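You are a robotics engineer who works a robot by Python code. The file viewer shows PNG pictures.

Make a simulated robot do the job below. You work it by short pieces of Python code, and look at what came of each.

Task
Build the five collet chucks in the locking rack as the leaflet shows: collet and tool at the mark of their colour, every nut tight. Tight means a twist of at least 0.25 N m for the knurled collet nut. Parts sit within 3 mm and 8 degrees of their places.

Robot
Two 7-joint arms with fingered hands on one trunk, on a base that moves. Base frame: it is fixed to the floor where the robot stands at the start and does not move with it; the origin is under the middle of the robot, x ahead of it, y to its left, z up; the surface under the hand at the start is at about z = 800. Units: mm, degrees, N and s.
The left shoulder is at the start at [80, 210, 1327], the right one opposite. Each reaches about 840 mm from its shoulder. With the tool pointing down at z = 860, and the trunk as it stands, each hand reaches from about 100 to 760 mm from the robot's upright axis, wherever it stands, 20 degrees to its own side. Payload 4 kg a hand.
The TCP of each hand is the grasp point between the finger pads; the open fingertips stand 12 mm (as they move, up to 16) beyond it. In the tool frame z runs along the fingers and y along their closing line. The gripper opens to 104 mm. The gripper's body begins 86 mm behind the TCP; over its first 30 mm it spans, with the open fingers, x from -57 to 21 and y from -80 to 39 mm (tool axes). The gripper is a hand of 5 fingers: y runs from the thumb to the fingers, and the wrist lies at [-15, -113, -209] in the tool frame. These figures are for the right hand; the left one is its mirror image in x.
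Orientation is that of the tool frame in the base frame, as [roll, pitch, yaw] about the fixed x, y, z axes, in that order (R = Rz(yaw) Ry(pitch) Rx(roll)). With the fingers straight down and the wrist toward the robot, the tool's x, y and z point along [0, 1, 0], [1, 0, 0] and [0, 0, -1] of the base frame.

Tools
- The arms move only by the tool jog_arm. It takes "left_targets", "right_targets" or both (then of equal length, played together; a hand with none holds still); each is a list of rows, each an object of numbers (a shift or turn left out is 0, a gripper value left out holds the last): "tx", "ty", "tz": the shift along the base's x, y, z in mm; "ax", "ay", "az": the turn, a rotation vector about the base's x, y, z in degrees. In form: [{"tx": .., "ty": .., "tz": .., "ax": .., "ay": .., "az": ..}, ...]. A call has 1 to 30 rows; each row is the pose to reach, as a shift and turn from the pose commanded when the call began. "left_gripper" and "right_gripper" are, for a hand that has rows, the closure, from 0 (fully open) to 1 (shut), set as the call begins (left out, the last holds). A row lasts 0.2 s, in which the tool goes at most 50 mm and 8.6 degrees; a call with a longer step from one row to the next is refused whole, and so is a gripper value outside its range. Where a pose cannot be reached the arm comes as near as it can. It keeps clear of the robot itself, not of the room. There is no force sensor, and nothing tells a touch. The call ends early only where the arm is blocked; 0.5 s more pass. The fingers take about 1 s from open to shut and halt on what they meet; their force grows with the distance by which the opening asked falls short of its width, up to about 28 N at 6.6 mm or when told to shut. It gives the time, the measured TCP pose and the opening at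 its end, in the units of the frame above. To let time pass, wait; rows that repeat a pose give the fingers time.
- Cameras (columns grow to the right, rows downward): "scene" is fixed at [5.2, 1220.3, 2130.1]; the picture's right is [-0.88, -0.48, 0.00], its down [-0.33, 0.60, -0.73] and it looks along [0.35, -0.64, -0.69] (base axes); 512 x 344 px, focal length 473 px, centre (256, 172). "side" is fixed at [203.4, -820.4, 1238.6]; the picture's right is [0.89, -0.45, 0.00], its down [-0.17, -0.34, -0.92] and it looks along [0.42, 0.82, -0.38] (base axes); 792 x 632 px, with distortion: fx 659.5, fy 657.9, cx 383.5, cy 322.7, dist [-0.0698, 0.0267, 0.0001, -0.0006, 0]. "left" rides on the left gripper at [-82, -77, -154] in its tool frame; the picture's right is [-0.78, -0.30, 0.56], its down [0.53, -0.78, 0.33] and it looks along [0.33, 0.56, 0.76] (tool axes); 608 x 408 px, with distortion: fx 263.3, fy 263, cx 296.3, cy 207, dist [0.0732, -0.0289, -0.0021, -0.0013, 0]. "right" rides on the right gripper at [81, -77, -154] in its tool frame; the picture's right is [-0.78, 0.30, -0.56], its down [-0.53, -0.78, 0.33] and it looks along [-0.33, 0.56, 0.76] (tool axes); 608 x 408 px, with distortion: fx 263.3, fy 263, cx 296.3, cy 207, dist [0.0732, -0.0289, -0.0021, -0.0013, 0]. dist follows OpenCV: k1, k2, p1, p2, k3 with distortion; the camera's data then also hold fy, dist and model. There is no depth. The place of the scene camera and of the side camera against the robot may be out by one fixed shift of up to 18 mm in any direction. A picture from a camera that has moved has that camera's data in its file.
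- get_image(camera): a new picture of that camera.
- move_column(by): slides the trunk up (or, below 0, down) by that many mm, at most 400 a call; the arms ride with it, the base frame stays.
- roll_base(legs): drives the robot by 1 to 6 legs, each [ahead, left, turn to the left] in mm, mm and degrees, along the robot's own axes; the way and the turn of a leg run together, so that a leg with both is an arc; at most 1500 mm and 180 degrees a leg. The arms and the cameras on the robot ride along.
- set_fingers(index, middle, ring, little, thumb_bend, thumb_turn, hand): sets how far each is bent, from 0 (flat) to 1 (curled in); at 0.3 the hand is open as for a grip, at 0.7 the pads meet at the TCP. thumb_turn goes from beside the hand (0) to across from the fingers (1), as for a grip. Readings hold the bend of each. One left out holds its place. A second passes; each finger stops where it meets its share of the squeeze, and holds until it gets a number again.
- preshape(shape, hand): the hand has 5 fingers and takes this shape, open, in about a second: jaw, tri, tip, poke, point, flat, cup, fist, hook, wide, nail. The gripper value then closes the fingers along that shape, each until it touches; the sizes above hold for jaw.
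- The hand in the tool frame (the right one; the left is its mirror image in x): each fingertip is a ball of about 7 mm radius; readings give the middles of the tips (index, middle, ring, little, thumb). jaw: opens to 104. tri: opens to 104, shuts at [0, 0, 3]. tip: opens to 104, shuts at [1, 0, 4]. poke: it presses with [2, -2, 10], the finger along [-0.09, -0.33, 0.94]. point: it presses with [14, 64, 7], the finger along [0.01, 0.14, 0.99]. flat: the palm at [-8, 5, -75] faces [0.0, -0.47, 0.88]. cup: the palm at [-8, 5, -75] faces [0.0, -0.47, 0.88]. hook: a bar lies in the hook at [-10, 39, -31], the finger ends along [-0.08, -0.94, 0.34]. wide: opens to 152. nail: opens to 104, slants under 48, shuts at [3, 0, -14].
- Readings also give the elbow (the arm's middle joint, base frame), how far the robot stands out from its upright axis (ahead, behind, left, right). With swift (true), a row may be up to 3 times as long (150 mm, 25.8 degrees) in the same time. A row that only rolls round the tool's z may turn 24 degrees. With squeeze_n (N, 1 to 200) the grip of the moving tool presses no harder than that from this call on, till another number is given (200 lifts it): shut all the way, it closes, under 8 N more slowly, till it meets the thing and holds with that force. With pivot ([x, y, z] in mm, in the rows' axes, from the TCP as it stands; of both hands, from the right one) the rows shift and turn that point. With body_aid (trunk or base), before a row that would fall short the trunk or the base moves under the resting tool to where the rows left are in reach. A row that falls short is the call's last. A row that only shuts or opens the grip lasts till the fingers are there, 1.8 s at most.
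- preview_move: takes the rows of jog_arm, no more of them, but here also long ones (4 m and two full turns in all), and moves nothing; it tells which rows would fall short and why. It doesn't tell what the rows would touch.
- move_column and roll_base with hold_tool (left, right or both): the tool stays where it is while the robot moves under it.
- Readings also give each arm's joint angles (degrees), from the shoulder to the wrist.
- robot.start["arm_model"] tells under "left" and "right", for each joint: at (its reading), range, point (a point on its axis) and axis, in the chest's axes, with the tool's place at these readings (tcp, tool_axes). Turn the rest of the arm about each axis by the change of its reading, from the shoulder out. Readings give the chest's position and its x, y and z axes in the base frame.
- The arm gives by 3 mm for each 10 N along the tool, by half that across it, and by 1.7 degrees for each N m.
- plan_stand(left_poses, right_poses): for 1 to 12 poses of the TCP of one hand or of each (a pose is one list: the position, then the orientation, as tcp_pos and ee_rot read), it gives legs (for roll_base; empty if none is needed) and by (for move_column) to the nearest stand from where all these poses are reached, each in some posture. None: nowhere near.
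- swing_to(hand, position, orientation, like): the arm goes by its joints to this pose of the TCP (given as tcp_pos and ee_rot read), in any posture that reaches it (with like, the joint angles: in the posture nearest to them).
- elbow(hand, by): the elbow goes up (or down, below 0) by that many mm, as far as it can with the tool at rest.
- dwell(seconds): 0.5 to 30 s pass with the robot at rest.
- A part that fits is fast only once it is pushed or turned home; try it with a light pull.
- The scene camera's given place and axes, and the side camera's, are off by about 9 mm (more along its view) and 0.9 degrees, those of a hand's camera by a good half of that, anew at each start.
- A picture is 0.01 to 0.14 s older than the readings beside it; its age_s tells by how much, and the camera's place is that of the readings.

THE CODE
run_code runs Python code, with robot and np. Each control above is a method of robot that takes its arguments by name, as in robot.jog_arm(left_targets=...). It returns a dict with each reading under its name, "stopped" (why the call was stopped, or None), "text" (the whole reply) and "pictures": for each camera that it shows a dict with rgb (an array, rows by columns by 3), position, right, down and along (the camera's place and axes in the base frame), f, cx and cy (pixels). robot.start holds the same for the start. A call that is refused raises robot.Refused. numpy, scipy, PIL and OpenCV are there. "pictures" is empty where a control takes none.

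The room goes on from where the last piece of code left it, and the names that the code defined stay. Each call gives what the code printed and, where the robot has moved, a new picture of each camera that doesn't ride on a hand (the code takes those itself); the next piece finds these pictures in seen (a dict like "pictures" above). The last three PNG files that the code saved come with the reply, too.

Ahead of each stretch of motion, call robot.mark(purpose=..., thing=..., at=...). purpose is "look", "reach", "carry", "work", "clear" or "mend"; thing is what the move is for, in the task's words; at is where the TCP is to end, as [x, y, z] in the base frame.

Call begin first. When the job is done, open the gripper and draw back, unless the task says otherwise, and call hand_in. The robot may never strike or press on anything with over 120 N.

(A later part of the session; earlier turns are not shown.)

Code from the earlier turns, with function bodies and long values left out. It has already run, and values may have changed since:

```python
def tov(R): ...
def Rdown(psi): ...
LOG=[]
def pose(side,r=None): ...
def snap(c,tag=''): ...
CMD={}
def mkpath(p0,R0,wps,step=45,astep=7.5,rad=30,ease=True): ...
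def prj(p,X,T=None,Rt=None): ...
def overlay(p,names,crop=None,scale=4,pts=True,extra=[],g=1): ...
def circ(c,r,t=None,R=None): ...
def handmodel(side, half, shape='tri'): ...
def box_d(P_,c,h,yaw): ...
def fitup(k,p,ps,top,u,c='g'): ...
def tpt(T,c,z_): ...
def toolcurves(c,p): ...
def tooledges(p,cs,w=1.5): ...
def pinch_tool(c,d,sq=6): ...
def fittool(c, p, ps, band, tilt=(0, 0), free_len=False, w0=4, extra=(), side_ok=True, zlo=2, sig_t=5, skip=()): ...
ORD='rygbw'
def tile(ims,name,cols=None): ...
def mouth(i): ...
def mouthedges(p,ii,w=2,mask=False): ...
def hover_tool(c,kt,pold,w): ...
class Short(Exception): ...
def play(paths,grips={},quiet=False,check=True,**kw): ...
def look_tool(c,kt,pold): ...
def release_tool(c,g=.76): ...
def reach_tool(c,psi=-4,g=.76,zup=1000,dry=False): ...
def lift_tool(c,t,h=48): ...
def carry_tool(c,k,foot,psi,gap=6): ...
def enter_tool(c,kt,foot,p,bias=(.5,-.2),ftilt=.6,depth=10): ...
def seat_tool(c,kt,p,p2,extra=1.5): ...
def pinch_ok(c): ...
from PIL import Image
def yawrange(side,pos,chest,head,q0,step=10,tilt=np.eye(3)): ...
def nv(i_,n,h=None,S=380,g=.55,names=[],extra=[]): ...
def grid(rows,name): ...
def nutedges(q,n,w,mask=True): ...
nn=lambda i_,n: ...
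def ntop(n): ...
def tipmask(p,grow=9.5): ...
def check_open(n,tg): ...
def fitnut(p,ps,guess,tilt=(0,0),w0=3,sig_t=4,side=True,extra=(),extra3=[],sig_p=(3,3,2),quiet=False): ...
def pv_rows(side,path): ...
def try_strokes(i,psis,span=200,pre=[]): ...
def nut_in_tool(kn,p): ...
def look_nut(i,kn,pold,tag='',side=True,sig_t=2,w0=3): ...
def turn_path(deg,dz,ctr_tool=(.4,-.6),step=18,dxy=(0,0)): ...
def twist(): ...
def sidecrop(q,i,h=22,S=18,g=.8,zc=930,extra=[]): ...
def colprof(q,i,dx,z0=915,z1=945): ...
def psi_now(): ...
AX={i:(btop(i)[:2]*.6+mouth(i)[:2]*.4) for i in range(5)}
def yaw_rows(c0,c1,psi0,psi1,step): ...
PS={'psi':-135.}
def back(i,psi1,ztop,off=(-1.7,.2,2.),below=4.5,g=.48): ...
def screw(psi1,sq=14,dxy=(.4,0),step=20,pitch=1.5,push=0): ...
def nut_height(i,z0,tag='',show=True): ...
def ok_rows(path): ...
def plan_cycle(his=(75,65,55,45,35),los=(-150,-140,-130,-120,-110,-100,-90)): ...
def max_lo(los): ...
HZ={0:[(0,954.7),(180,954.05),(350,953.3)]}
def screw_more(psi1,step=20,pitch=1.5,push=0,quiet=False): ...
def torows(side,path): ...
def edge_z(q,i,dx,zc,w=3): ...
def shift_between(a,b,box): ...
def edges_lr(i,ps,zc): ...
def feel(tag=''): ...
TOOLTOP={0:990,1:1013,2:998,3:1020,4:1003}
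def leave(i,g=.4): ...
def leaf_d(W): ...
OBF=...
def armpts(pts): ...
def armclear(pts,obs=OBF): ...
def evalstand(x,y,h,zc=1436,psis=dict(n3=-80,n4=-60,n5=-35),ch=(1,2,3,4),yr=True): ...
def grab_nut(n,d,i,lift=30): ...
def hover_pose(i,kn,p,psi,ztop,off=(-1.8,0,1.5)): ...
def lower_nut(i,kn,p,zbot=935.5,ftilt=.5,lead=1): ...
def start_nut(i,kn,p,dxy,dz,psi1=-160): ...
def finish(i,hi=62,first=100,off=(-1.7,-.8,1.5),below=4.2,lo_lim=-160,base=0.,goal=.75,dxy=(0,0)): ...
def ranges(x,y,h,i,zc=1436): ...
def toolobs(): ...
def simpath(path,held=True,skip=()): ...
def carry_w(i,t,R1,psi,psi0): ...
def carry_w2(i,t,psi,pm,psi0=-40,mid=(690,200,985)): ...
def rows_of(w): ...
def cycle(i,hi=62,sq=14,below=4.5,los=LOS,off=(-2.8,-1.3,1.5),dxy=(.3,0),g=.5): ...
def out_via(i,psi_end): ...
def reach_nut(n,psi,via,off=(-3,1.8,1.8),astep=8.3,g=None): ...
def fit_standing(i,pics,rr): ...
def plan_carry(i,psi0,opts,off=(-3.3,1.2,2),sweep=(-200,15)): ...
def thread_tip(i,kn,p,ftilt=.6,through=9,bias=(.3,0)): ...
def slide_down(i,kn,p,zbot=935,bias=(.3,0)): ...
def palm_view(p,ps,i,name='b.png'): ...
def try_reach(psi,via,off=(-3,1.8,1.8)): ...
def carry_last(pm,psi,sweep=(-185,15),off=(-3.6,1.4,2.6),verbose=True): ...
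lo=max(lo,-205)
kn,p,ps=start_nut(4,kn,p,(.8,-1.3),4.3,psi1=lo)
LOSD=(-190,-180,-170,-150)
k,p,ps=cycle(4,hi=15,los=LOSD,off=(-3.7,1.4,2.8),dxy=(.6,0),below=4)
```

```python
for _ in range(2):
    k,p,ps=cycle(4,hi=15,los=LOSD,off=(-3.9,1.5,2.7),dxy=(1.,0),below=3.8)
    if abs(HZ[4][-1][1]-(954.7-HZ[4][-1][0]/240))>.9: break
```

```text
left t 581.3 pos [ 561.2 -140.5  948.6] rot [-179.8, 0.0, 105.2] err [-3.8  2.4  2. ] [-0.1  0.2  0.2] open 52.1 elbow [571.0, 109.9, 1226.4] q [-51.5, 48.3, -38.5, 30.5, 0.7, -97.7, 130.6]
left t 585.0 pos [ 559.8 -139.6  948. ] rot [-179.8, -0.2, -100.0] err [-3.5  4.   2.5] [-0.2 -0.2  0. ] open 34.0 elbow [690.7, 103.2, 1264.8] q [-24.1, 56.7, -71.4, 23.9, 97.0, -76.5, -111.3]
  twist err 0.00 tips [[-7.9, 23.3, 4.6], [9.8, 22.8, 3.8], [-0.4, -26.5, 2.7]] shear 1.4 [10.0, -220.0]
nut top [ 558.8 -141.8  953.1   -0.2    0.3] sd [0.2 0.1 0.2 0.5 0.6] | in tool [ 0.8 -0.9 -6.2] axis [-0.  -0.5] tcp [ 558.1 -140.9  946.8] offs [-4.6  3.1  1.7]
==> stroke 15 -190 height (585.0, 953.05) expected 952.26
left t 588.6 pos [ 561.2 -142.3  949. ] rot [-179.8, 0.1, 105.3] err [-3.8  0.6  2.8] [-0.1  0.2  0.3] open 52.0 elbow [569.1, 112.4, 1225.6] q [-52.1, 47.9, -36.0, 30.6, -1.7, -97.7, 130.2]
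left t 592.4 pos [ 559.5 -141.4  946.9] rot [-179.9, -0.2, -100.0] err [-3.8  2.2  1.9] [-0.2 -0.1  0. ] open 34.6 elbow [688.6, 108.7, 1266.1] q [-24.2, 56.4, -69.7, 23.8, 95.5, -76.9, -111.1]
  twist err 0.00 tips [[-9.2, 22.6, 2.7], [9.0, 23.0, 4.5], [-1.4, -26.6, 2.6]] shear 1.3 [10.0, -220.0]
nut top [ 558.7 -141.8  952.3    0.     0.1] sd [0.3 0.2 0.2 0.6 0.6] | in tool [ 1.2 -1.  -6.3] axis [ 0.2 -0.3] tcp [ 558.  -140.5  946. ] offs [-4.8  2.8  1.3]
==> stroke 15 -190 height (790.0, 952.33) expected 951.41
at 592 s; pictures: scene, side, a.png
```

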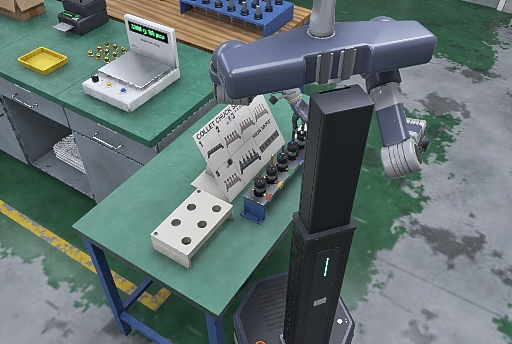

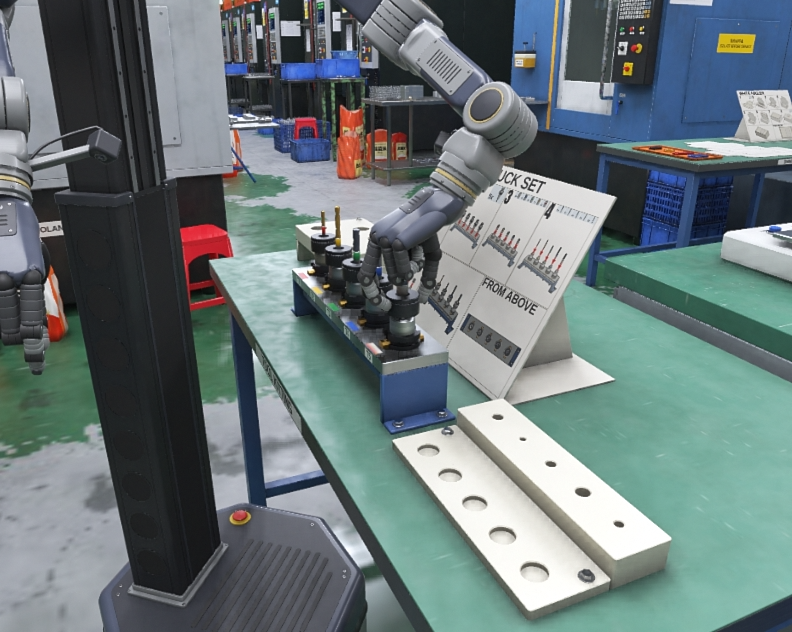

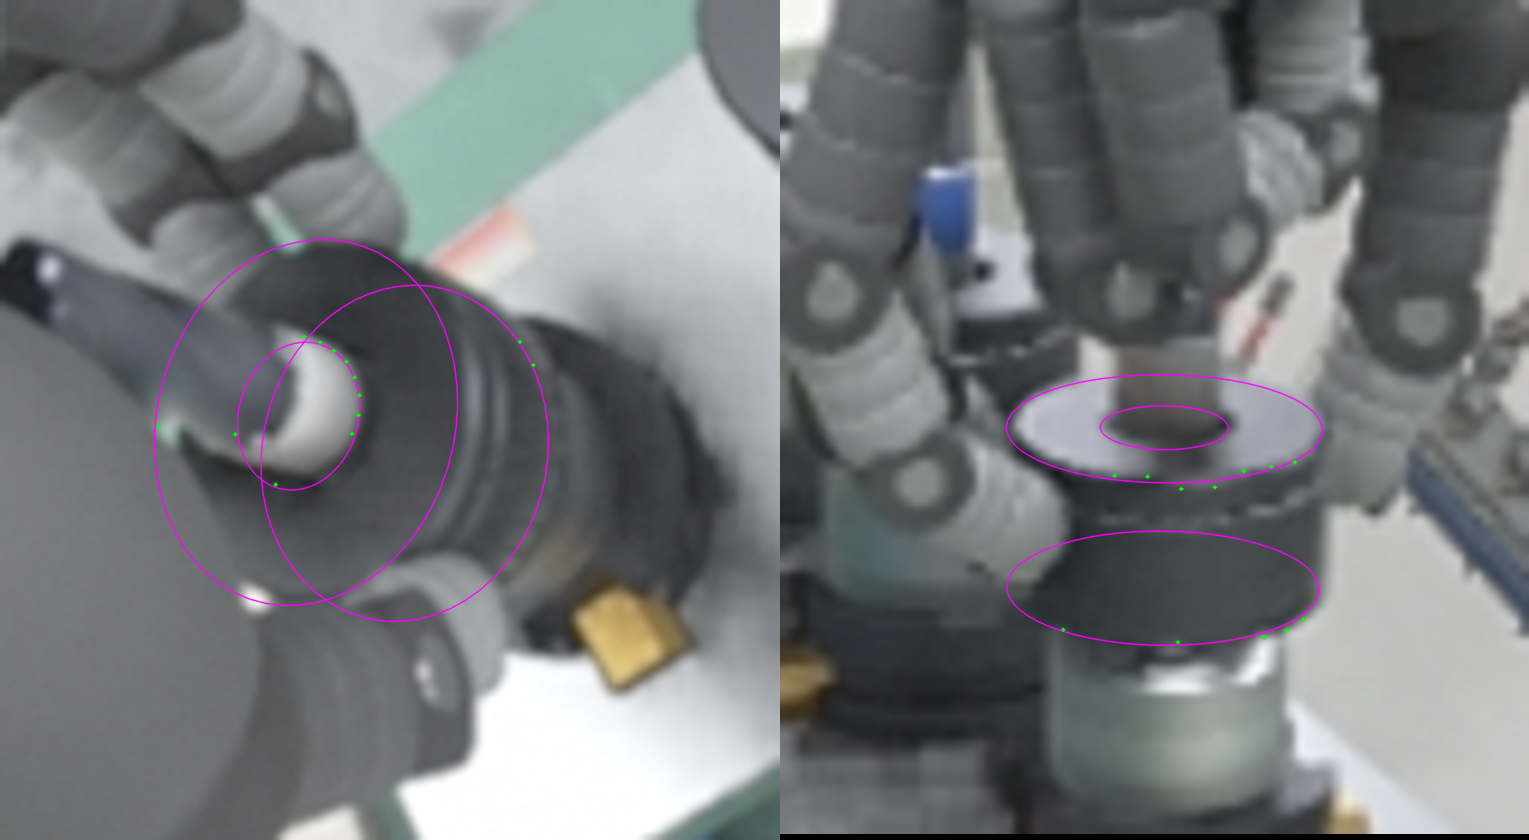

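```python
from scipy import ndimage as ndi
def side_prof(q,i,z0=953):
    # brightness along the nut's front face as a function of height, on the camera-facing line
    cpos=np.array([203.4,-820.4]);u=cpos-AX[i];u/=np.linalg.norm(u);v=np.array([-u[1],u[0]])
    g=q['rgb'].astype(float).mean(2);zs=np.arange(922,962,.1);out=[]
    for a in np.radians([-25,-12,0,12,25,38]):
        xy=AX[i]+21*(u*np.cos(a)+v*np.sin(a));uv=prj(q,np.c_[np.tile(xy,(len(zs),1)),zs])
        out.append(ndi.map_coordinates(g,[uv[:,1],uv[:,0]],order=3))
    return zs,np.array(out)
sides=[q for q in LOG if q['cam']=='side'][-4:]
ims=[]
for q in sides:
    zs,pr=side_prof(q,4);d=ndi.gaussian_filter1d(pr,4,axis=1,order=1);m=(zs>946)&(zs<957)
    print(q['id'],[round(float(zs[m][np.argmax(x[m])]),1) for x in d],'bottom',[round(float(zs[zs<935][np.argmin(x[zs<935])]),1) for x in d])
    ims.append(Image.fromarray(q['rgb']).crop((378,272,428,342)).resize((400,560),Image.BICUBIC))
o=Image.new('RGB',(1600,560))
for j,m in enumerate(ims): o.paste(m,(400*j,0))
o.save('a.png')
q=sides[-1]
for i in range(4):
    q0=[x for x in LOG if x['cam']=='side'][-8]
    zs,pr=side_prof(q0,i);d=ndi.gaussian_filter1d(pr,4,axis=1,order=1);m=(zs>944)&(zs<954)
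    print(i,[round(float(zs[m][np.argmax(x[m])]),1) for x in d])
```

```text
304 [955.1, 955.3, 947.8, 947.6, 955.4, 955.3] bottom [925.1, 924.6, 925.9, 926.6, 925.2, 931.9]
306 [954.7, 954.5, 947.7, 947.5, 954.8, 955.0] bottom [924.7, 924.5, 926.7, 927.0, 925.5, 930.8]
308 [953.6, 953.9, 946.5, 946.3, 953.8, 953.8] bottom [930.4, 926.8, 926.7, 927.0, 925.4, 930.6]
310 [953.2, 953.0, 951.6, 951.4, 953.3, 953.0] bottom [923.6, 924.7, 926.4, 927.1, 925.5, 929.4]
0 [949.7, 949.0, 948.6, 949.0, 949.6, 950.0]
1 [949.1, 949.2, 948.4, 949.4, 950.1, 949.7]
2 [948.4, 948.5, 948.5, 948.4, 949.5, 949.5]
3 [948.5, 948.1, 948.2, 948.1, 948.7, 948.4]
at 592 s; pictures: a.png
```

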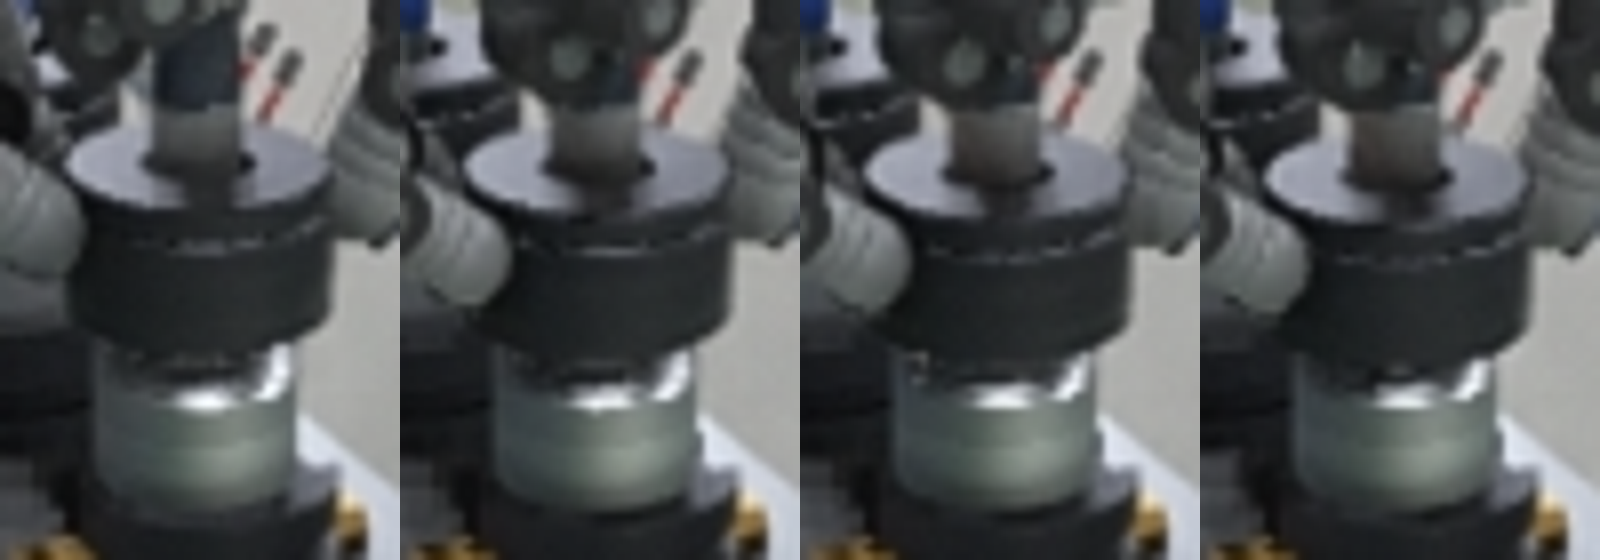

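```python
def side_h(q,i,lo=944,hi=958):
    zs,pr=side_prof(q,i);d=ndi.gaussian_filter1d(pr,4,axis=1,order=1);m=(zs>lo)&(zs<hi)
    return [round(float(zs[m][np.argmax(d[j][m])]),1) for j in (0,1,4,5)]
for q in [x for x in LOG if x['cam']=='side'][-22:]:
    t=q['rd'].get('left_tcp_pos');print(q['id'],np.round(t) if t is not None else None,side_h(q,3),side_h(q,4))
print(HZ)
```

```text
255 [570.  13. 946.] [948.8, 952.1, 952.6, 949.7] [948.9, 947.5, 949.3, 952.4]
259 [570.  16. 945.] [948.7, 952.2, 952.4, 949.6] [948.8, 947.5, 949.3, 952.5]
261 [959. 278. 822.] [948.7, 947.8, 948.5, 949.8] [948.8, 947.5, 949.3, 952.3]
263 [961. 279. 820.] [948.7, 947.8, 948.6, 949.7] [948.8, 947.5, 949.4, 952.4]
265 [ 566.  -64. 1028.] [948.7, 947.8, 948.5, 949.7] [948.8, 947.5, 949.3, 952.2]
267 [ 566.  -65. 1008.] [948.7, 947.8, 948.6, 949.8] [952.2, 947.5, 949.3, 952.4]
269 [564. -65. 955.] [957.9, 957.9, 957.9, 957.9] [952.9, 947.5, 952.3, 952.5]
271 [563. -62. 952.] [955.5, 954.9, 955.4, 954.9] [948.8, 947.5, 952.4, 952.3]
273 [562. -62. 950.] [954.6, 955.0, 954.6, 954.9] [948.8, 947.5, 952.4, 952.3]
275 [562. -62. 950.] [953.1, 953.4, 953.1, 953.5] [948.8, 947.5, 952.4, 952.2]
277 [562. -63. 949.] [952.0, 952.3, 952.1, 952.2] [948.8, 947.5, 952.4, 952.3]
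279 [564. -64. 950.] [951.3, 950.9, 951.4, 951.0] [948.8, 947.5, 952.4, 952.3]
281 [564. -64. 948.] [950.4, 950.1, 950.4, 950.6] [948.8, 947.5, 952.4, 952.2]
293 [984. 144. 857.] [948.7, 948.2, 948.6, 948.4] [952.9, 947.5, 949.3, 951.9]
295 [984. 144. 821.] [948.5, 948.1, 948.7, 948.4] [952.8, 947.5, 952.3, 952.5]
298 [ 560. -145. 1013.] [949.6, 949.7, 949.9, 949.6] [948.8, 947.5, 949.4, 952.4]
300 [ 561. -144.  991.] [949.6, 949.6, 949.8, 948.0] [948.7, 947.6, 949.3, 952.3]
302 [ 558. -143.  955.] [947.9, 948.1, 949.7, 949.6] [957.9, 957.7, 957.9, 957.9]
304 [ 560. -141.  952.] [944.7, 947.3, 949.6, 948.1] [955.1, 955.3, 955.4, 955.3]
306 [ 559. -141.  950.] [945.5, 946.4, 949.9, 949.6] [954.7, 954.5, 954.8, 955.0]
308 [ 560. -140.  948.] [944.7, 944.9, 949.7, 949.5] [953.6, 953.9, 953.8, 953.8]
310 [ 560. -141.  947.] [944.4, 944.8, 949.8, 949.5] [953.2, 953.0, 953.3, 953.0]
{0: [(0, 954.7), (180, 954.05), (350, 953.3), (515, np.float64(952.9)), (680, np.float64(951.79)), (745, 951.5791666666667), (970, 950.9), (1200, 950.1), (1422, 949.1), (1644, 949.02)], 1: [(215.0, 954.13), (437.0, 953.18), (659.0, 952.07), (881.0, 951.5), (1103.0, 950.37), (1325.0, 949.28), (1543.0, 948.6)], 2: [(162.0, 954.04), (407.0, 953.54), (652.0, 952.56), (897.0, 951.48), (1142.0, 950.29), (1387.0, 949.3), (1572.0, 948.6)], 3: [(185.0, 953.81), (425.0, 953.12), (665.0, 952.26), (905.0, 951.2), (1145.0, 950.06), (1385.0, 948.8), (1548.0, 948.6)], 4: [(175.0, 954.53), (380.0, 953.17), (585.0, 953.05), (790.0, 952.33)]}
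at 592 s; pictures: none, as the robot has not moved
```

```python
for _ in range(3):
    k,p,ps=cycle(4,hi=15,los=LOSD,off=(-3.9,1.3,2.4),dxy=(1.,-.3),below=3.8)
    print('side',side_h(ps,4,949,957))
    if tov(pose('left')[1]@CMD['left'][1].T)[2]>.6: break
```

```text
left t 596.0 pos [ 560.7 -140.9  948.4] rot [-179.9, 0.1, 105.3] err [-4.3  1.8  2.7] [-0.1  0.1  0.3] open 51.7 elbow [569.0, 115.9, 1223.7] q [-52.3, 47.7, -35.6, 30.7, -2.1, -97.8, 130.1]
left t 599.7 pos [ 559.5 -139.7  948. ] rot [-180.0, 0.0, -100.3] err [-3.8  4.   3.5] [-0.  -0.  -0.3] open 34.3 elbow [687.2, 108.0, 1264.0] q [-24.4, 56.3, -68.8, 23.6, 94.8, -77.4, -111.4]
  twist err -0.30 tips [[-7.3, 22.7, 4.0], [9.6, 23.0, 3.0], [0.0, -25.8, 2.5]] shear 1.1 [10.0, -220.0]
nut top [ 560.8 -141.7  951.2   -0.3   -0.2] sd [0.2 0.2 0.2 0.5 0.5] | in tool [ 2.  -1.4 -2. ] axis [-0.2  0.3] tcp [ 559.8 -139.5  949.2] offs [-3.7  4.1  4.3]
==> stroke 15 -190 height (995.0, 951.21) expected 950.55
side [952.3, 952.4, 952.1, 952.3]
left t 603.6 pos [ 561.3 -140.8  947.1] rot [-179.9, -0.1, 105.1] err [-3.7  1.9  2.4] [0.1 0.1 0.1] open 52.0 elbow [573.6, 111.1, 1224.6] q [-52.0, 48.2, -37.4, 30.0, -0.4, -97.3, 130.3]
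left t 607.2 pos [ 558.4 -141.1  946.8] rot [180.0, -0.3, -100.2] err [-4.9  2.6  3.3] [-0.3  0.1 -0.2] open 32.9 elbow [689.4, 105.7, 1268.0] q [-24.6, 56.4, -69.7, 22.9, 95.9, -76.8, -112.1]
  twist err -0.20 tips [[-9.3, 23.4, 4.0], [9.6, 22.2, 4.3], [0.2, -26.5, 2.6]] shear -0.1 [10.0, -220.0]
nut top [ 560.3 -141.2  950.3   -0.    -0.2] sd [0.2 0.2 0.3 0.5 0.6] | in tool [ 0.8 -1.9 -3.6] axis [0.3 0.3] tcp [ 558.6 -140.1  946.7] offs [-4.8  3.2  3.2]
==> stroke 15 -190 height (1200.0, 950.27) expected 949.70
side [951.5, 951.6, 951.5, 951.4]
left t 610.9 pos [ 561.1 -140.2  946.3] rot [-179.7, 0.1, 105.3] err [-3.9  2.5  2.5] [-0.2  0.3  0.3] open 51.8 elbow [569.6, 114.2, 1222.7] q [-52.3, 47.6, -35.4, 30.3, -2.1, -97.2, 130.1]
left t 615.1 pos [ 559.7 -140.2  944.5] rot [-179.9, -0.2, -100.2] err [-3.6  3.5  1.9] [-0.2 -0.1 -0.2] open 33.8 elbow [687.3, 106.6, 1265.6] q [-24.6, 56.2, -69.1, 23.3, 95.1, -76.9, -111.7]
  twist err -0.20 tips [[-8.7, 22.0, 3.7], [8.9, 23.1, 3.0], [0.7, -26.1, 3.7]] shear -0.6 [10.0, -220.0]
nut top [ 559.4 -140.9  947.6    0.4   -0.2] sd [0.2 0.2 0.2 0.5 0.5] | in tool [ 0.  -1.3 -3.2] axis [ 0.5 -0. ] tcp [ 558.2 -140.7  944.4] offs [-4.6  3.2  1.8]
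==> stroke 15 -190 height (1405.0, 947.62) expected 948.85
side [950.3, 950.4, 951.0, 950.3]
at 615 s; pictures: scene, side, a.png
```

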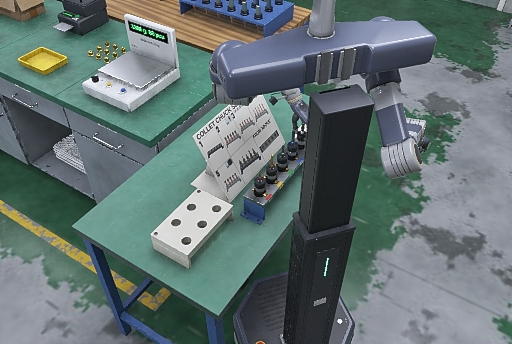

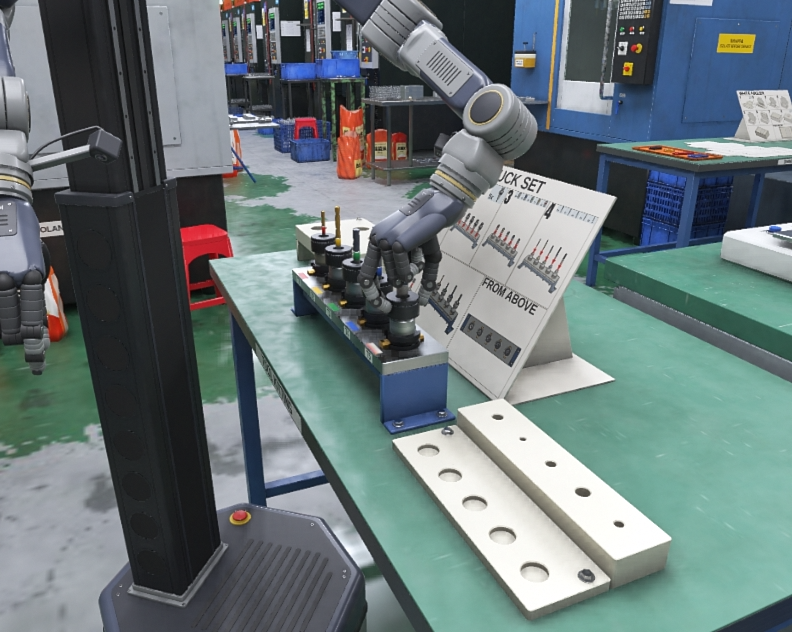

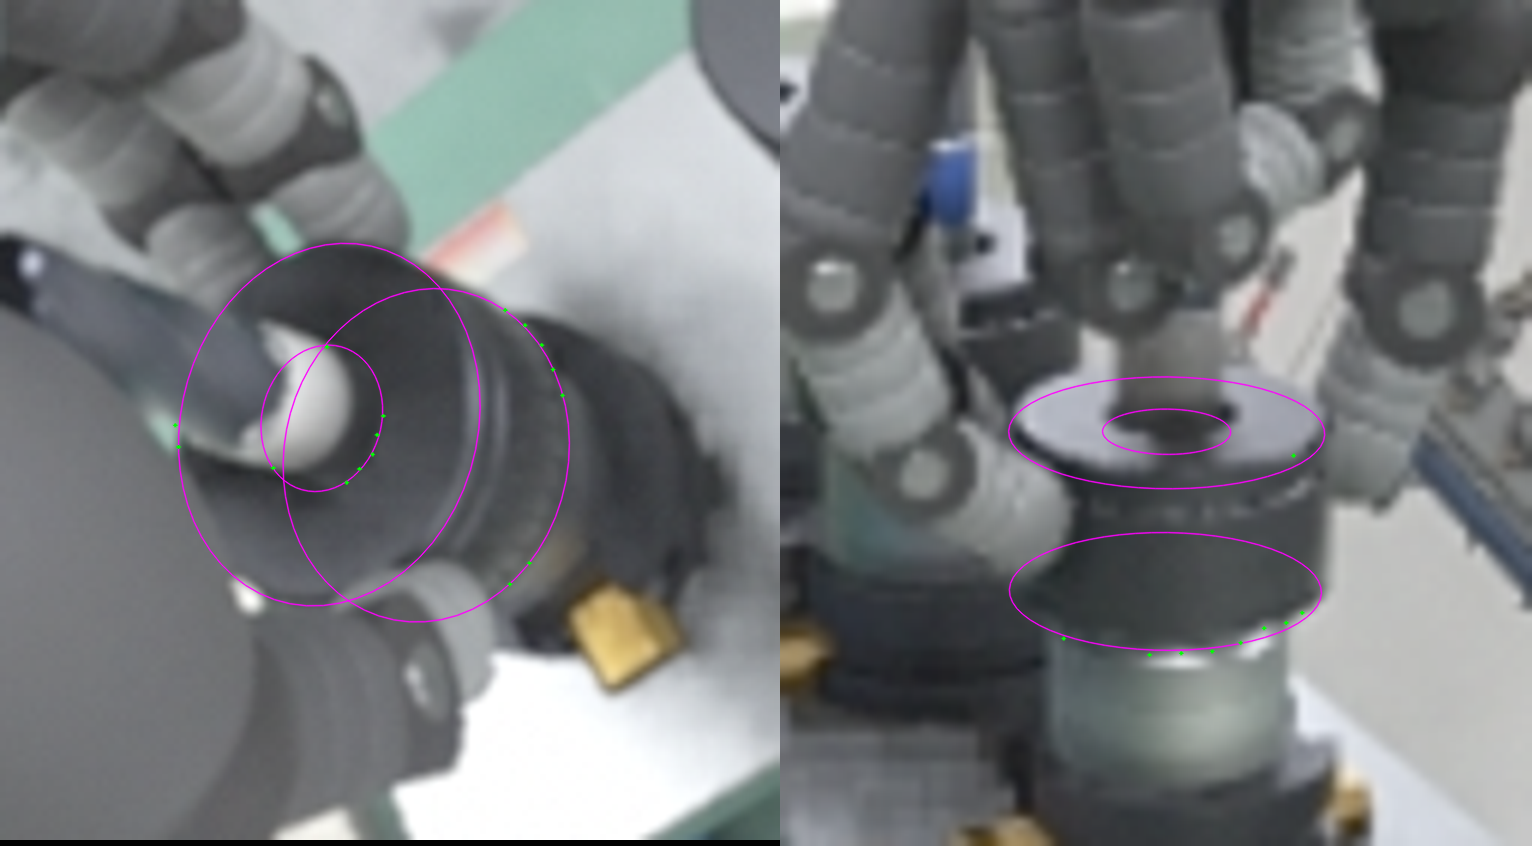

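```python
HZ[4][-1]=(1405.,949.0)
robot.mark(purpose='work',thing='collet nut',at=[float(AX[4][0]),float(AX[4][1]),945.])
f=finish(4,hi=15,first=80,off=(-3.9,1.6,2.5),below=4.0,lo_lim=-200,base=.1,goal=.85,dxy=(.5,0))
print(PS,pose('left')[0],CMD['left'][0])
Image.fromarray(f[0]['rgb']).resize((1216,816)).save('a.png')
```

```text
left t 618.8 pos [ 562.8 -143.2  944.6] rot [-179.9, 0.2, 105.2] err [-2.2 -0.2  2.1] [-0.2  0.   0.2] open 54.0 elbow [570.8, 109.4, 1229.3] q [-52.3, 48.5, -37.5, 28.9, -0.2, -96.6, 130.8]
left t 621.1 pos [ 559.7 -144.3  944.3] rot [-179.8, -0.1, 24.8] err [-5.4  0.5  2.1] [ 0.2 -0.  -0.2] open 28.5 elbow [662.8, 235.3, 1162.6] q [-11.9, 25.7, -65.5, 73.2, -7.8, -63.1, 59.1]
  twist err -0.20 tips [[-9.8, 20.4, 4.1], [8.6, 22.6, 2.5], [-2.0, -26.3, 2.5]] shear 1.4 [130.0, -90.0]
  feel psi -65 yaw err cam -0.18 read -0.20 | tilt [0.3 0. ] offs [-4.8  1.4  2.2] shear 1.4 tips [[-9.8, 20.4], [8.6, 22.6], [-2.0, -26.3]]
  feel psi -85 yaw err cam 0.18 read 0.20 | tilt [0.2 0.3] offs [-4.6  1.6  2.3] shear 1.4 tips [[-9.8, 20.4], [8.6, 22.6], [-2.0, -26.3]]
  feel psi -105 yaw err cam 0.41 read 0.30 | tilt [-0.   0.2] offs [-4.2  1.6  2.6] shear 1.3 tips [[-9.5, 21.3], [8.6, 22.6], [-1.8, -25.5]]
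  feel psi -114 yaw err cam 0.61 read 0.40 | tilt [0.2 0.3] offs [-4.   1.7  3.5] shear 1.3 tips [[-9.5, 21.3], [8.6, 22.6], [-1.8, -25.5]]
  feel psi -123 yaw err cam 0.54 read 0.40 | tilt [0.2 0.2] offs [-4.5  2.1  2.9] shear 0.0 tips [[-9.5, 21.3], [8.6, 22.6], [-0.5, -26.6]]
  feel psi -132 yaw err cam 0.91 read 0.90 | tilt [0.2 0.2] offs [-4.6  2.   2.9] shear 0.7 tips [[-9.5, 21.3], [9.9, 22.4], [-0.5, -26.6]]
  feel psi -141 yaw err cam 0.58 read 0.60 | tilt [0.2 0.5] offs [-4.6  2.2  2.6] shear 2.1 tips [[-9.5, 21.3], [9.9, 22.4], [-1.9, -25.5]]
  feel psi -150 yaw err cam 1.24 read 1.20 | tilt [0.2 0.3] offs [-4.5  2.1  3.1] shear 1.6 tips [[-8.9, 21.0], [9.9, 22.4], [-1.1, -26.3]]
total 1570.0 twist 1.14
{'psi': -150} [ 558.  -141.9  944.6] [ 563.2 -144.6  941.8]
at 628 s; pictures: scene, side, a.png
```

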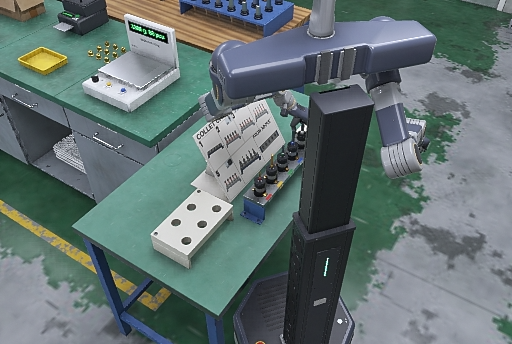

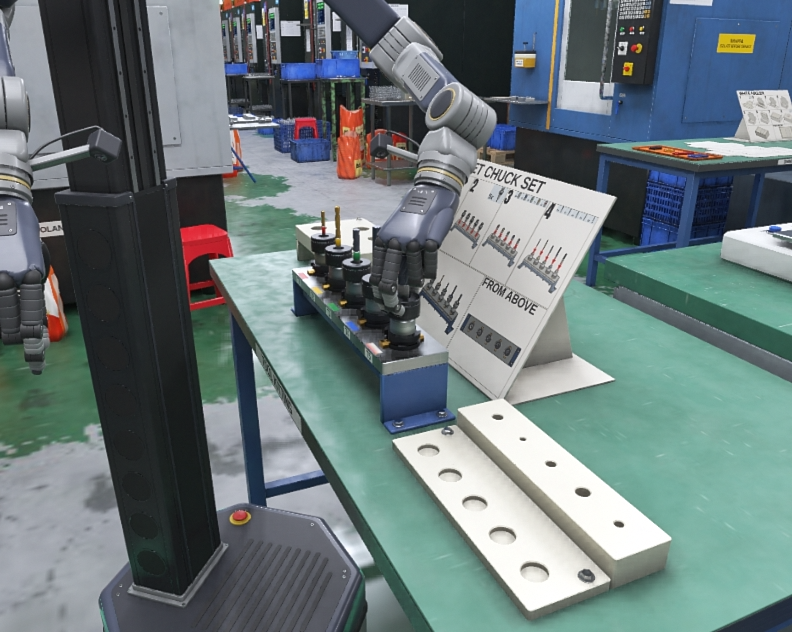

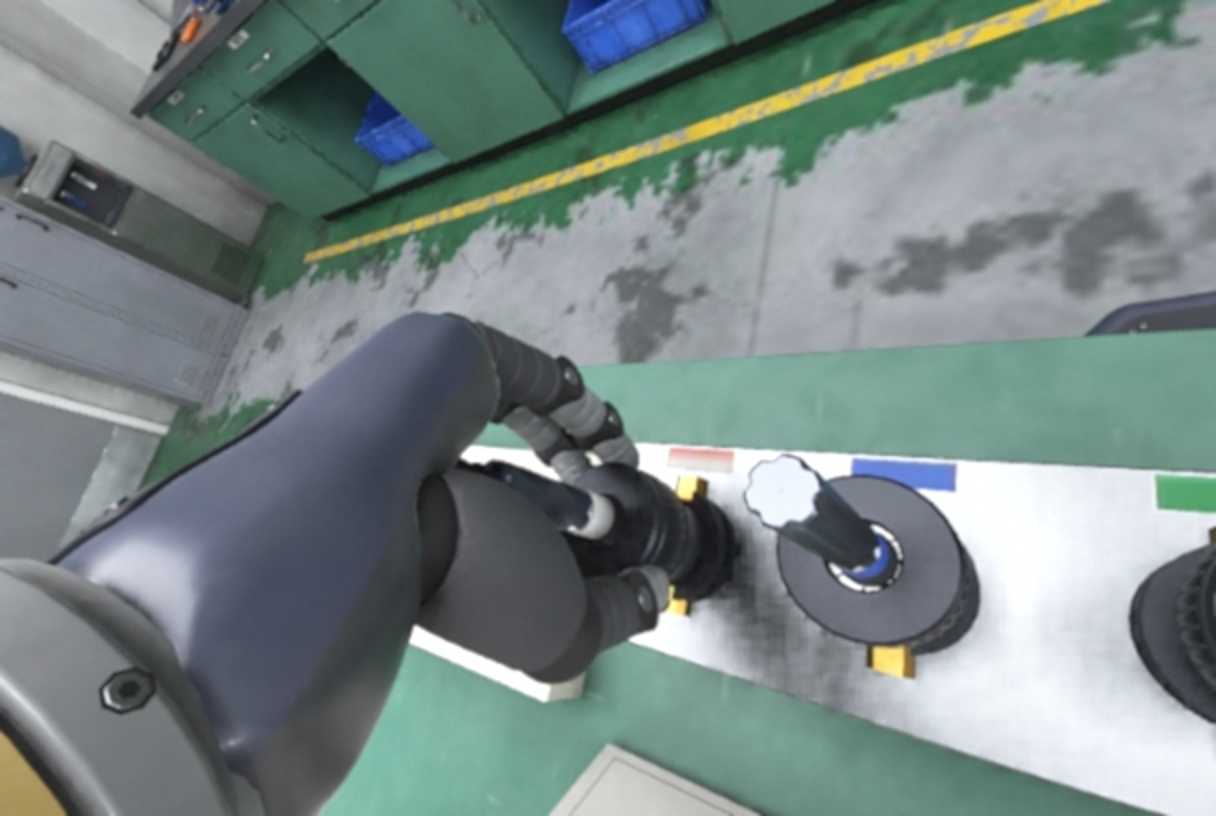

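```python
f1=f
leave(4,g=.47);f2=feel('')
print('springback',f1[1]-f2[1],'Nm',(f1[1]-f2[1])/1.7)
ps=snap('side');print(side_h(ps,4,946,955))
Image.fromarray(f2[0]['rgb']).crop((220,170,420,330)).resize((1200,960),Image.BICUBIC).save('a.png')
```

```text
feel psi -150 yaw err cam 0.26 read 0.20 | tilt [0.2 0.3] offs [-3.6  0.1  3. ] shear 0.5 tips [[-9.3, 34.2], [9.8, 35.3], [-0.2, -35.6]]
springback 0.9776857350930285 Nm 0.5751092559370756
[950.3, 949.6, 950.7, 950.0]
at 629 s; pictures: scene, side, a.png
```

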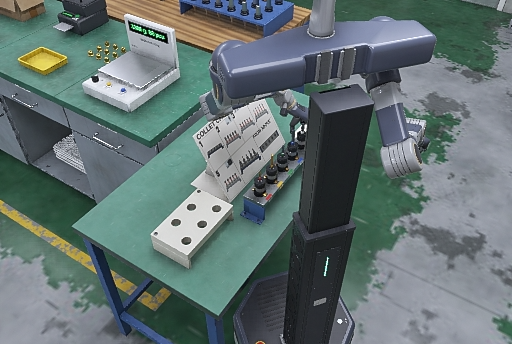

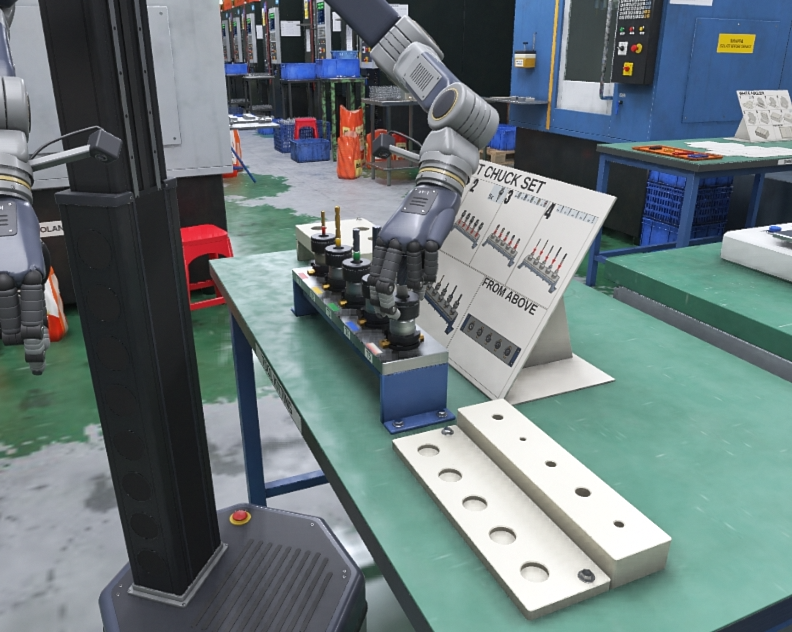

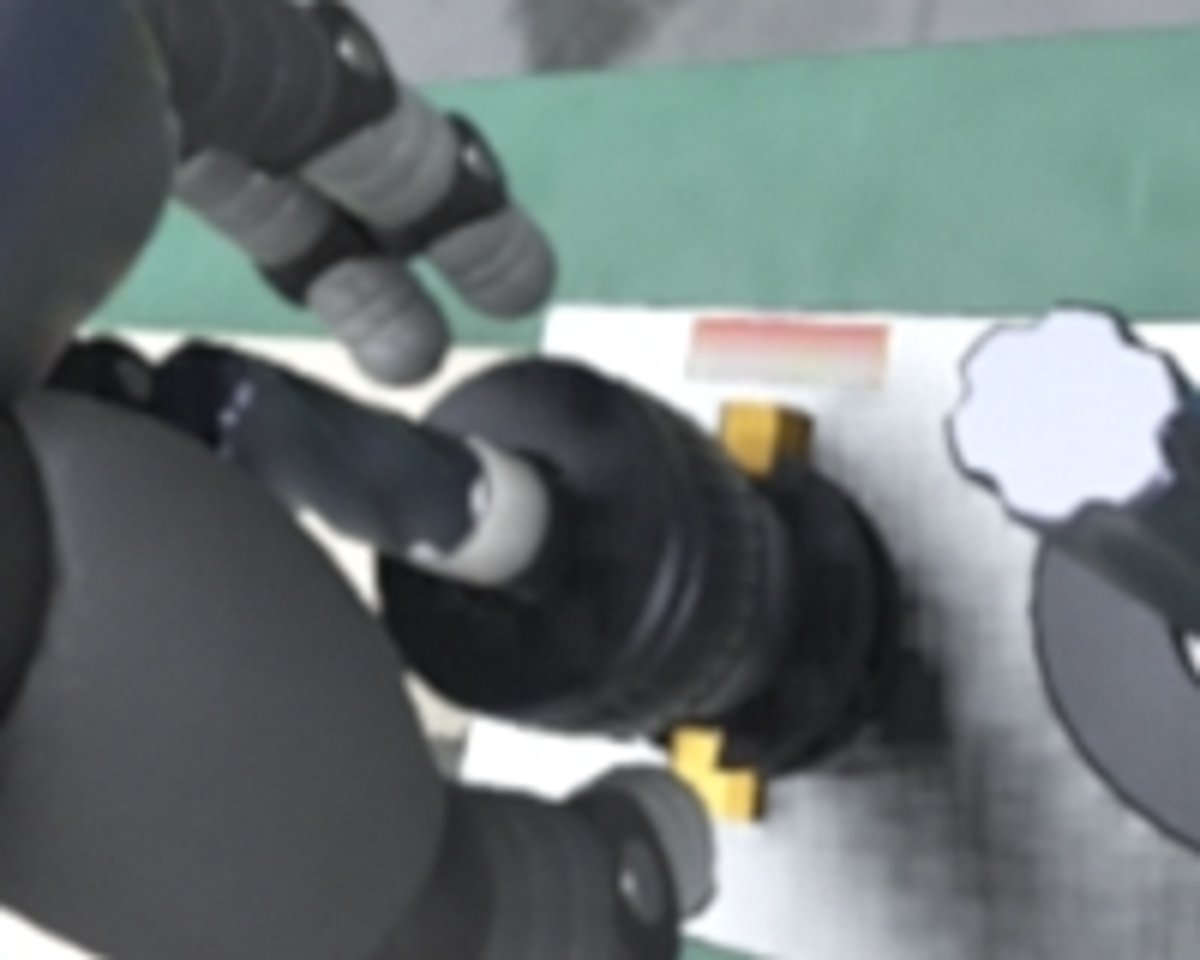

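```python
e,R=CMD['left']
w=[([e[0],e[1],1040],R),([515,-135,1100],Rdown(-140))]
pa=mkpath(e,R,w,rad=25,step=35)
print(len(pa),pv_rows('left',pa))
obs={**OBF,**toolobs()}
for half in (36,60):
    res={}
    for P_,R_ in pa:
        H=handmodel('left',half);W=np.c_[H[:,:3]@R_.T+P_,H[:,3]]
        for n,f_ in obs.items(): res[n]=min(res.get(n,999),round(float((f_(W[:,:3])-W[:,3]).min())))
    print(half,res)
robot.mark(purpose='clear',thing='collet nut',at=[512.,-134.,1103.])
r=play({'left':pa},{'left':0.});PS['psi']=-140
p=snap('left','final');ps=snap('side','final')
Image.fromarray(p['rgb']).resize((1520,1020),Image.BICUBIC).save('a.png')
Image.fromarray(ps['rgb']).crop((280,190,460,380)).resize((1260,1330),Image.BICUBIC).save('b.png')
print(r['left_opening'],r['right_opening'],r['right_tcp_pos'])
```

```text
6 every row is in reach
36 {'leaf': 115, 'prop': 114, 'stand': 359, 't0': 219, 't1': 144, 't2': 114, 't3': 44, 't4': 14}
60 {'leaf': 98, 'prop': 99, 'stand': 359, 't0': 219, 't1': 144, 't2': 112, 't3': 44, 't4': 14}
left t 630.9 pos [ 513.3 -135.2 1101.9] rot [179.8, 0.0, -49.6] err [-1.7 -0.2  1.9] [-0.1  0.2  0.4] open 97.9 elbow [778.5, 180.0, 1267.9] q [1.4, 56.7, -79.5, 84.8, 68.5, -60.9, -21.6]
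97.9 34.9 [155.3, -179.9, 976.6]
at 631 s; pictures: scene, side, a.png, b.png
```

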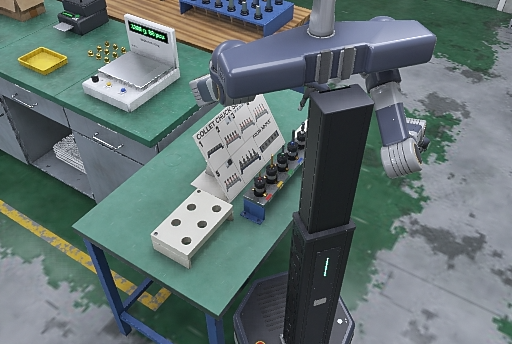

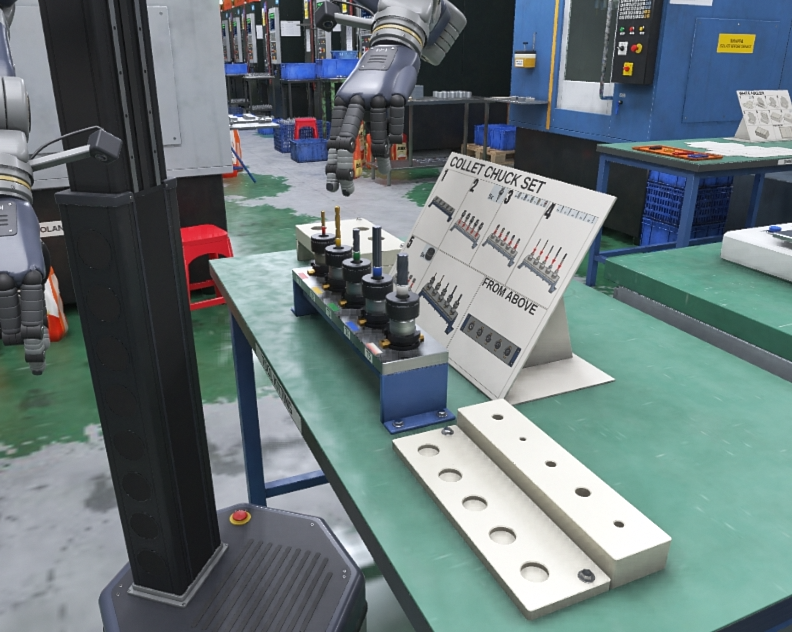

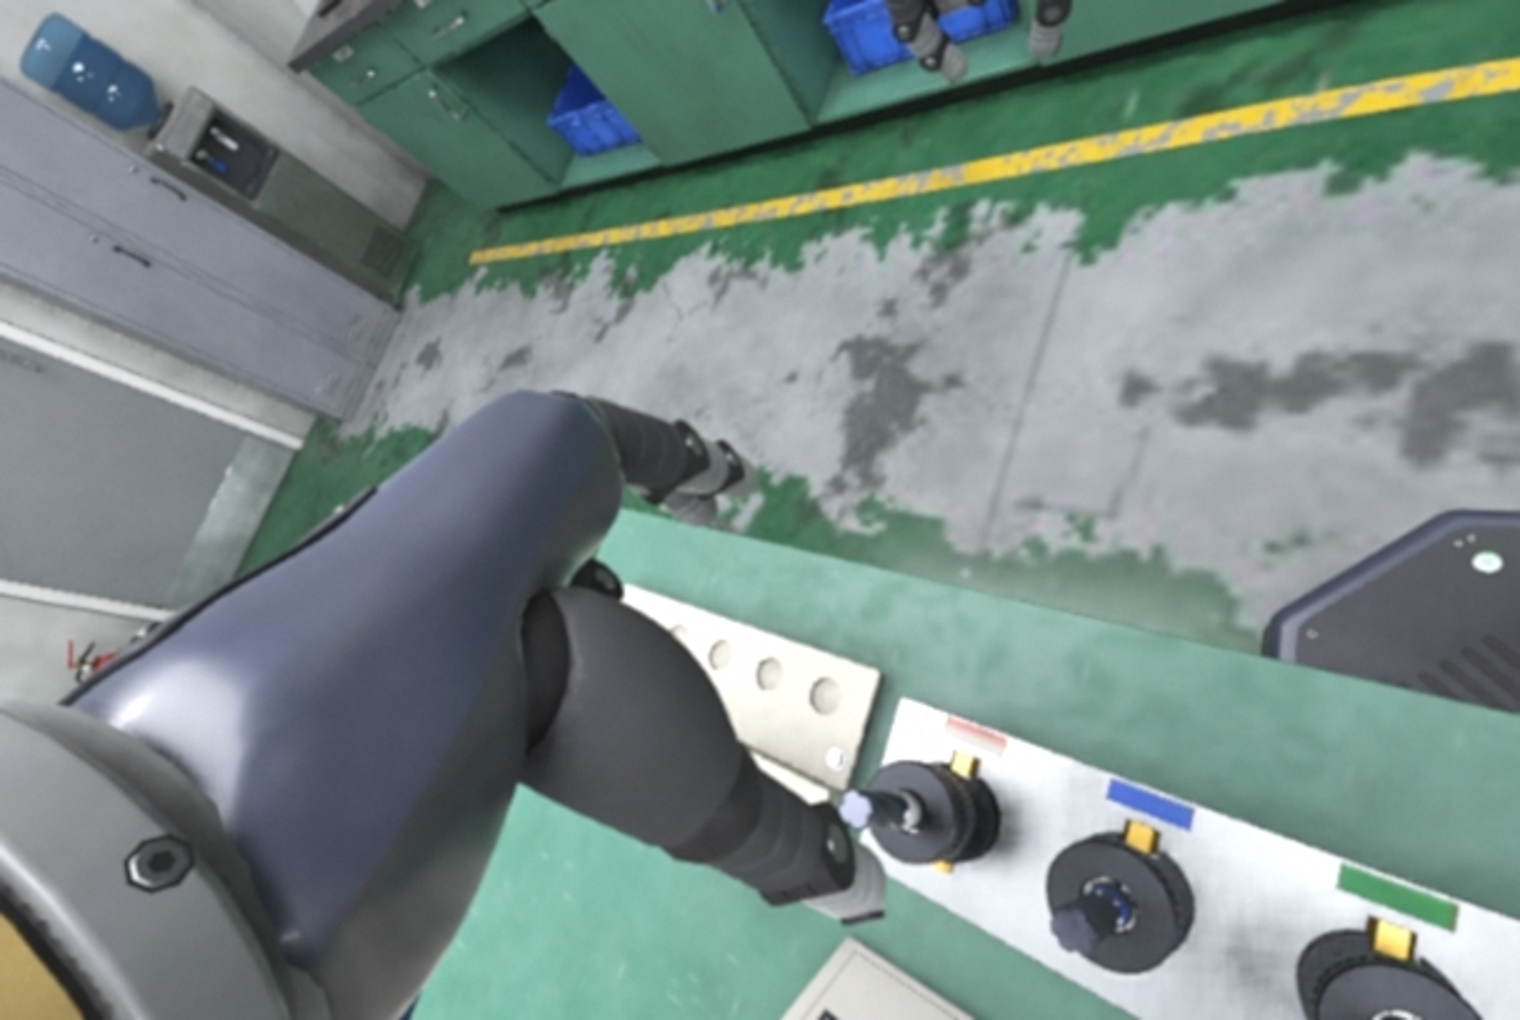

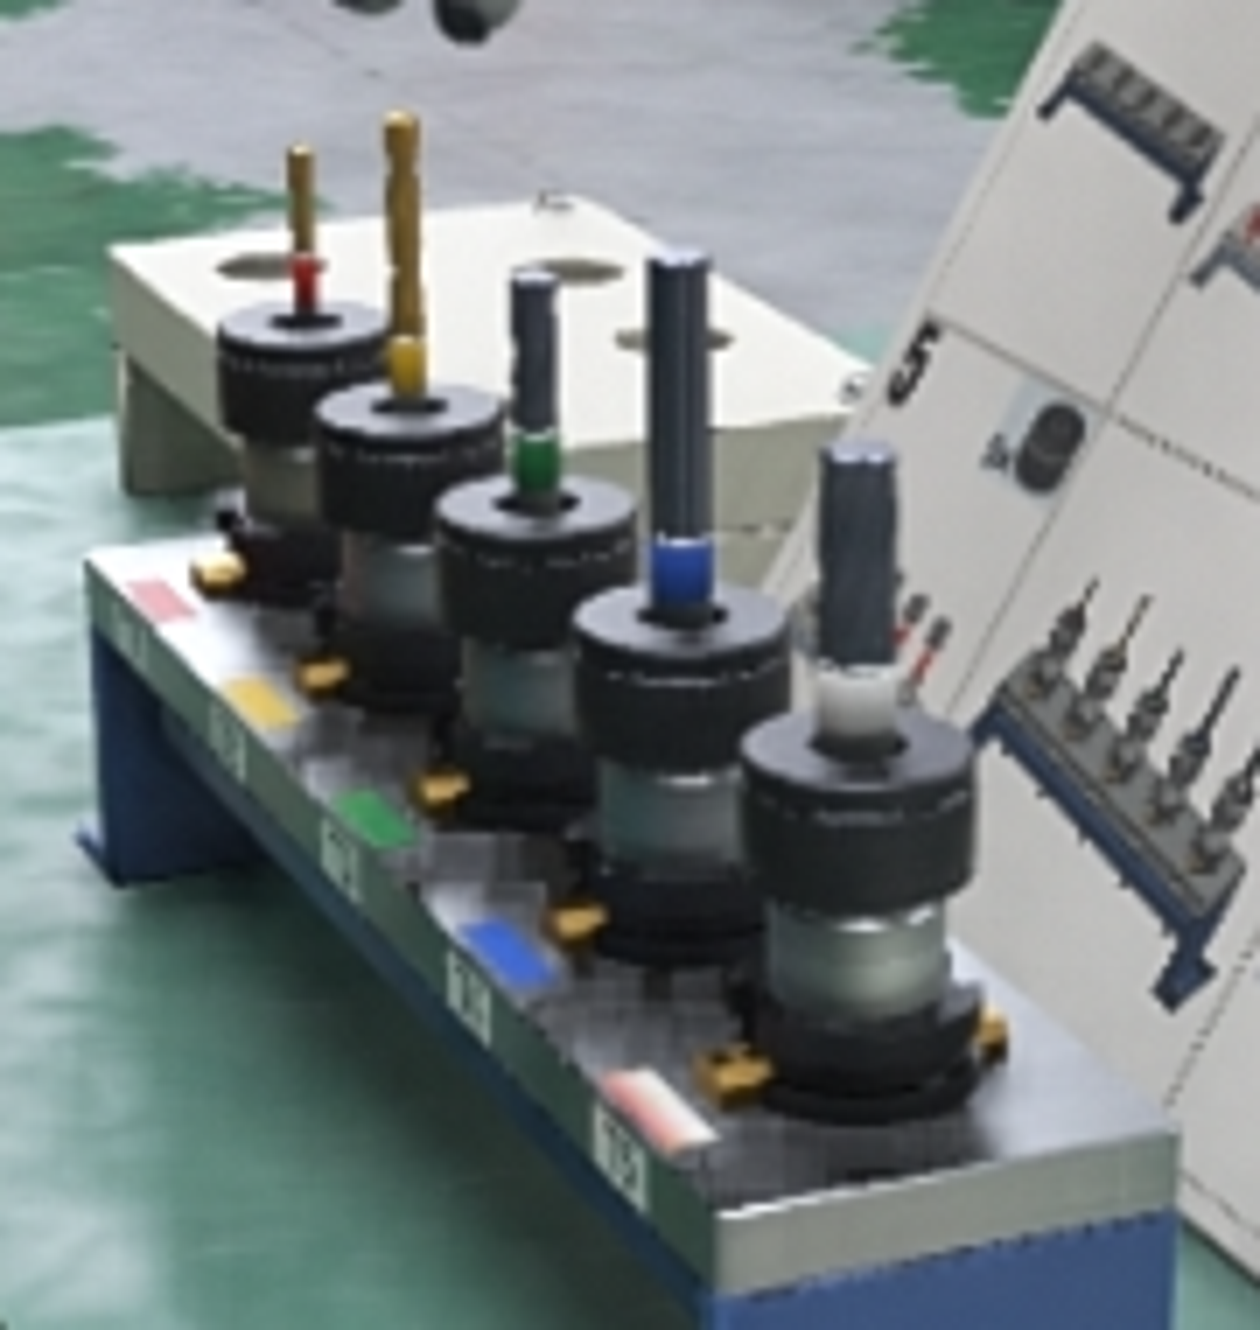

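```python
for i in range(5): print(ORD[i],side_h(ps,i,945,954))
ex=[]
for i in range(5):
    ex+= [circ(np.r_[AX[i],948.6],21),circ(np.r_[AX[i],TOOLTOP[i]],5)]
im=overlay(ps,[],(290,195,440,365),7,g=.8,extra=ex)
tile([im],'a.png')
s0=robot.start['pictures'];sc=snap('scene')
o=Image.new('RGB',(1584,632+540))
o.paste(Image.fromarray(s0['side']['rgb']),(0,0));o.paste(Image.fromarray(ps['rgb']),(792,0))
o.paste(Image.fromarray(s0['scene']['rgb']).resize((792,532)),(0,636));o.paste(Image.fromarray(sc['rgb']).resize((792,532)),(792,636));o.save('b.png')
```

```text
r [949.8, 949.7, 949.6, 950.0]
y [949.1, 949.4, 950.1, 949.7]
g [949.5, 948.7, 949.9, 949.9]
b [949.3, 949.1, 949.7, 949.5]
w [949.8, 949.0, 950.4, 950.0]
at 633 s; pictures: a.png, b.png
```

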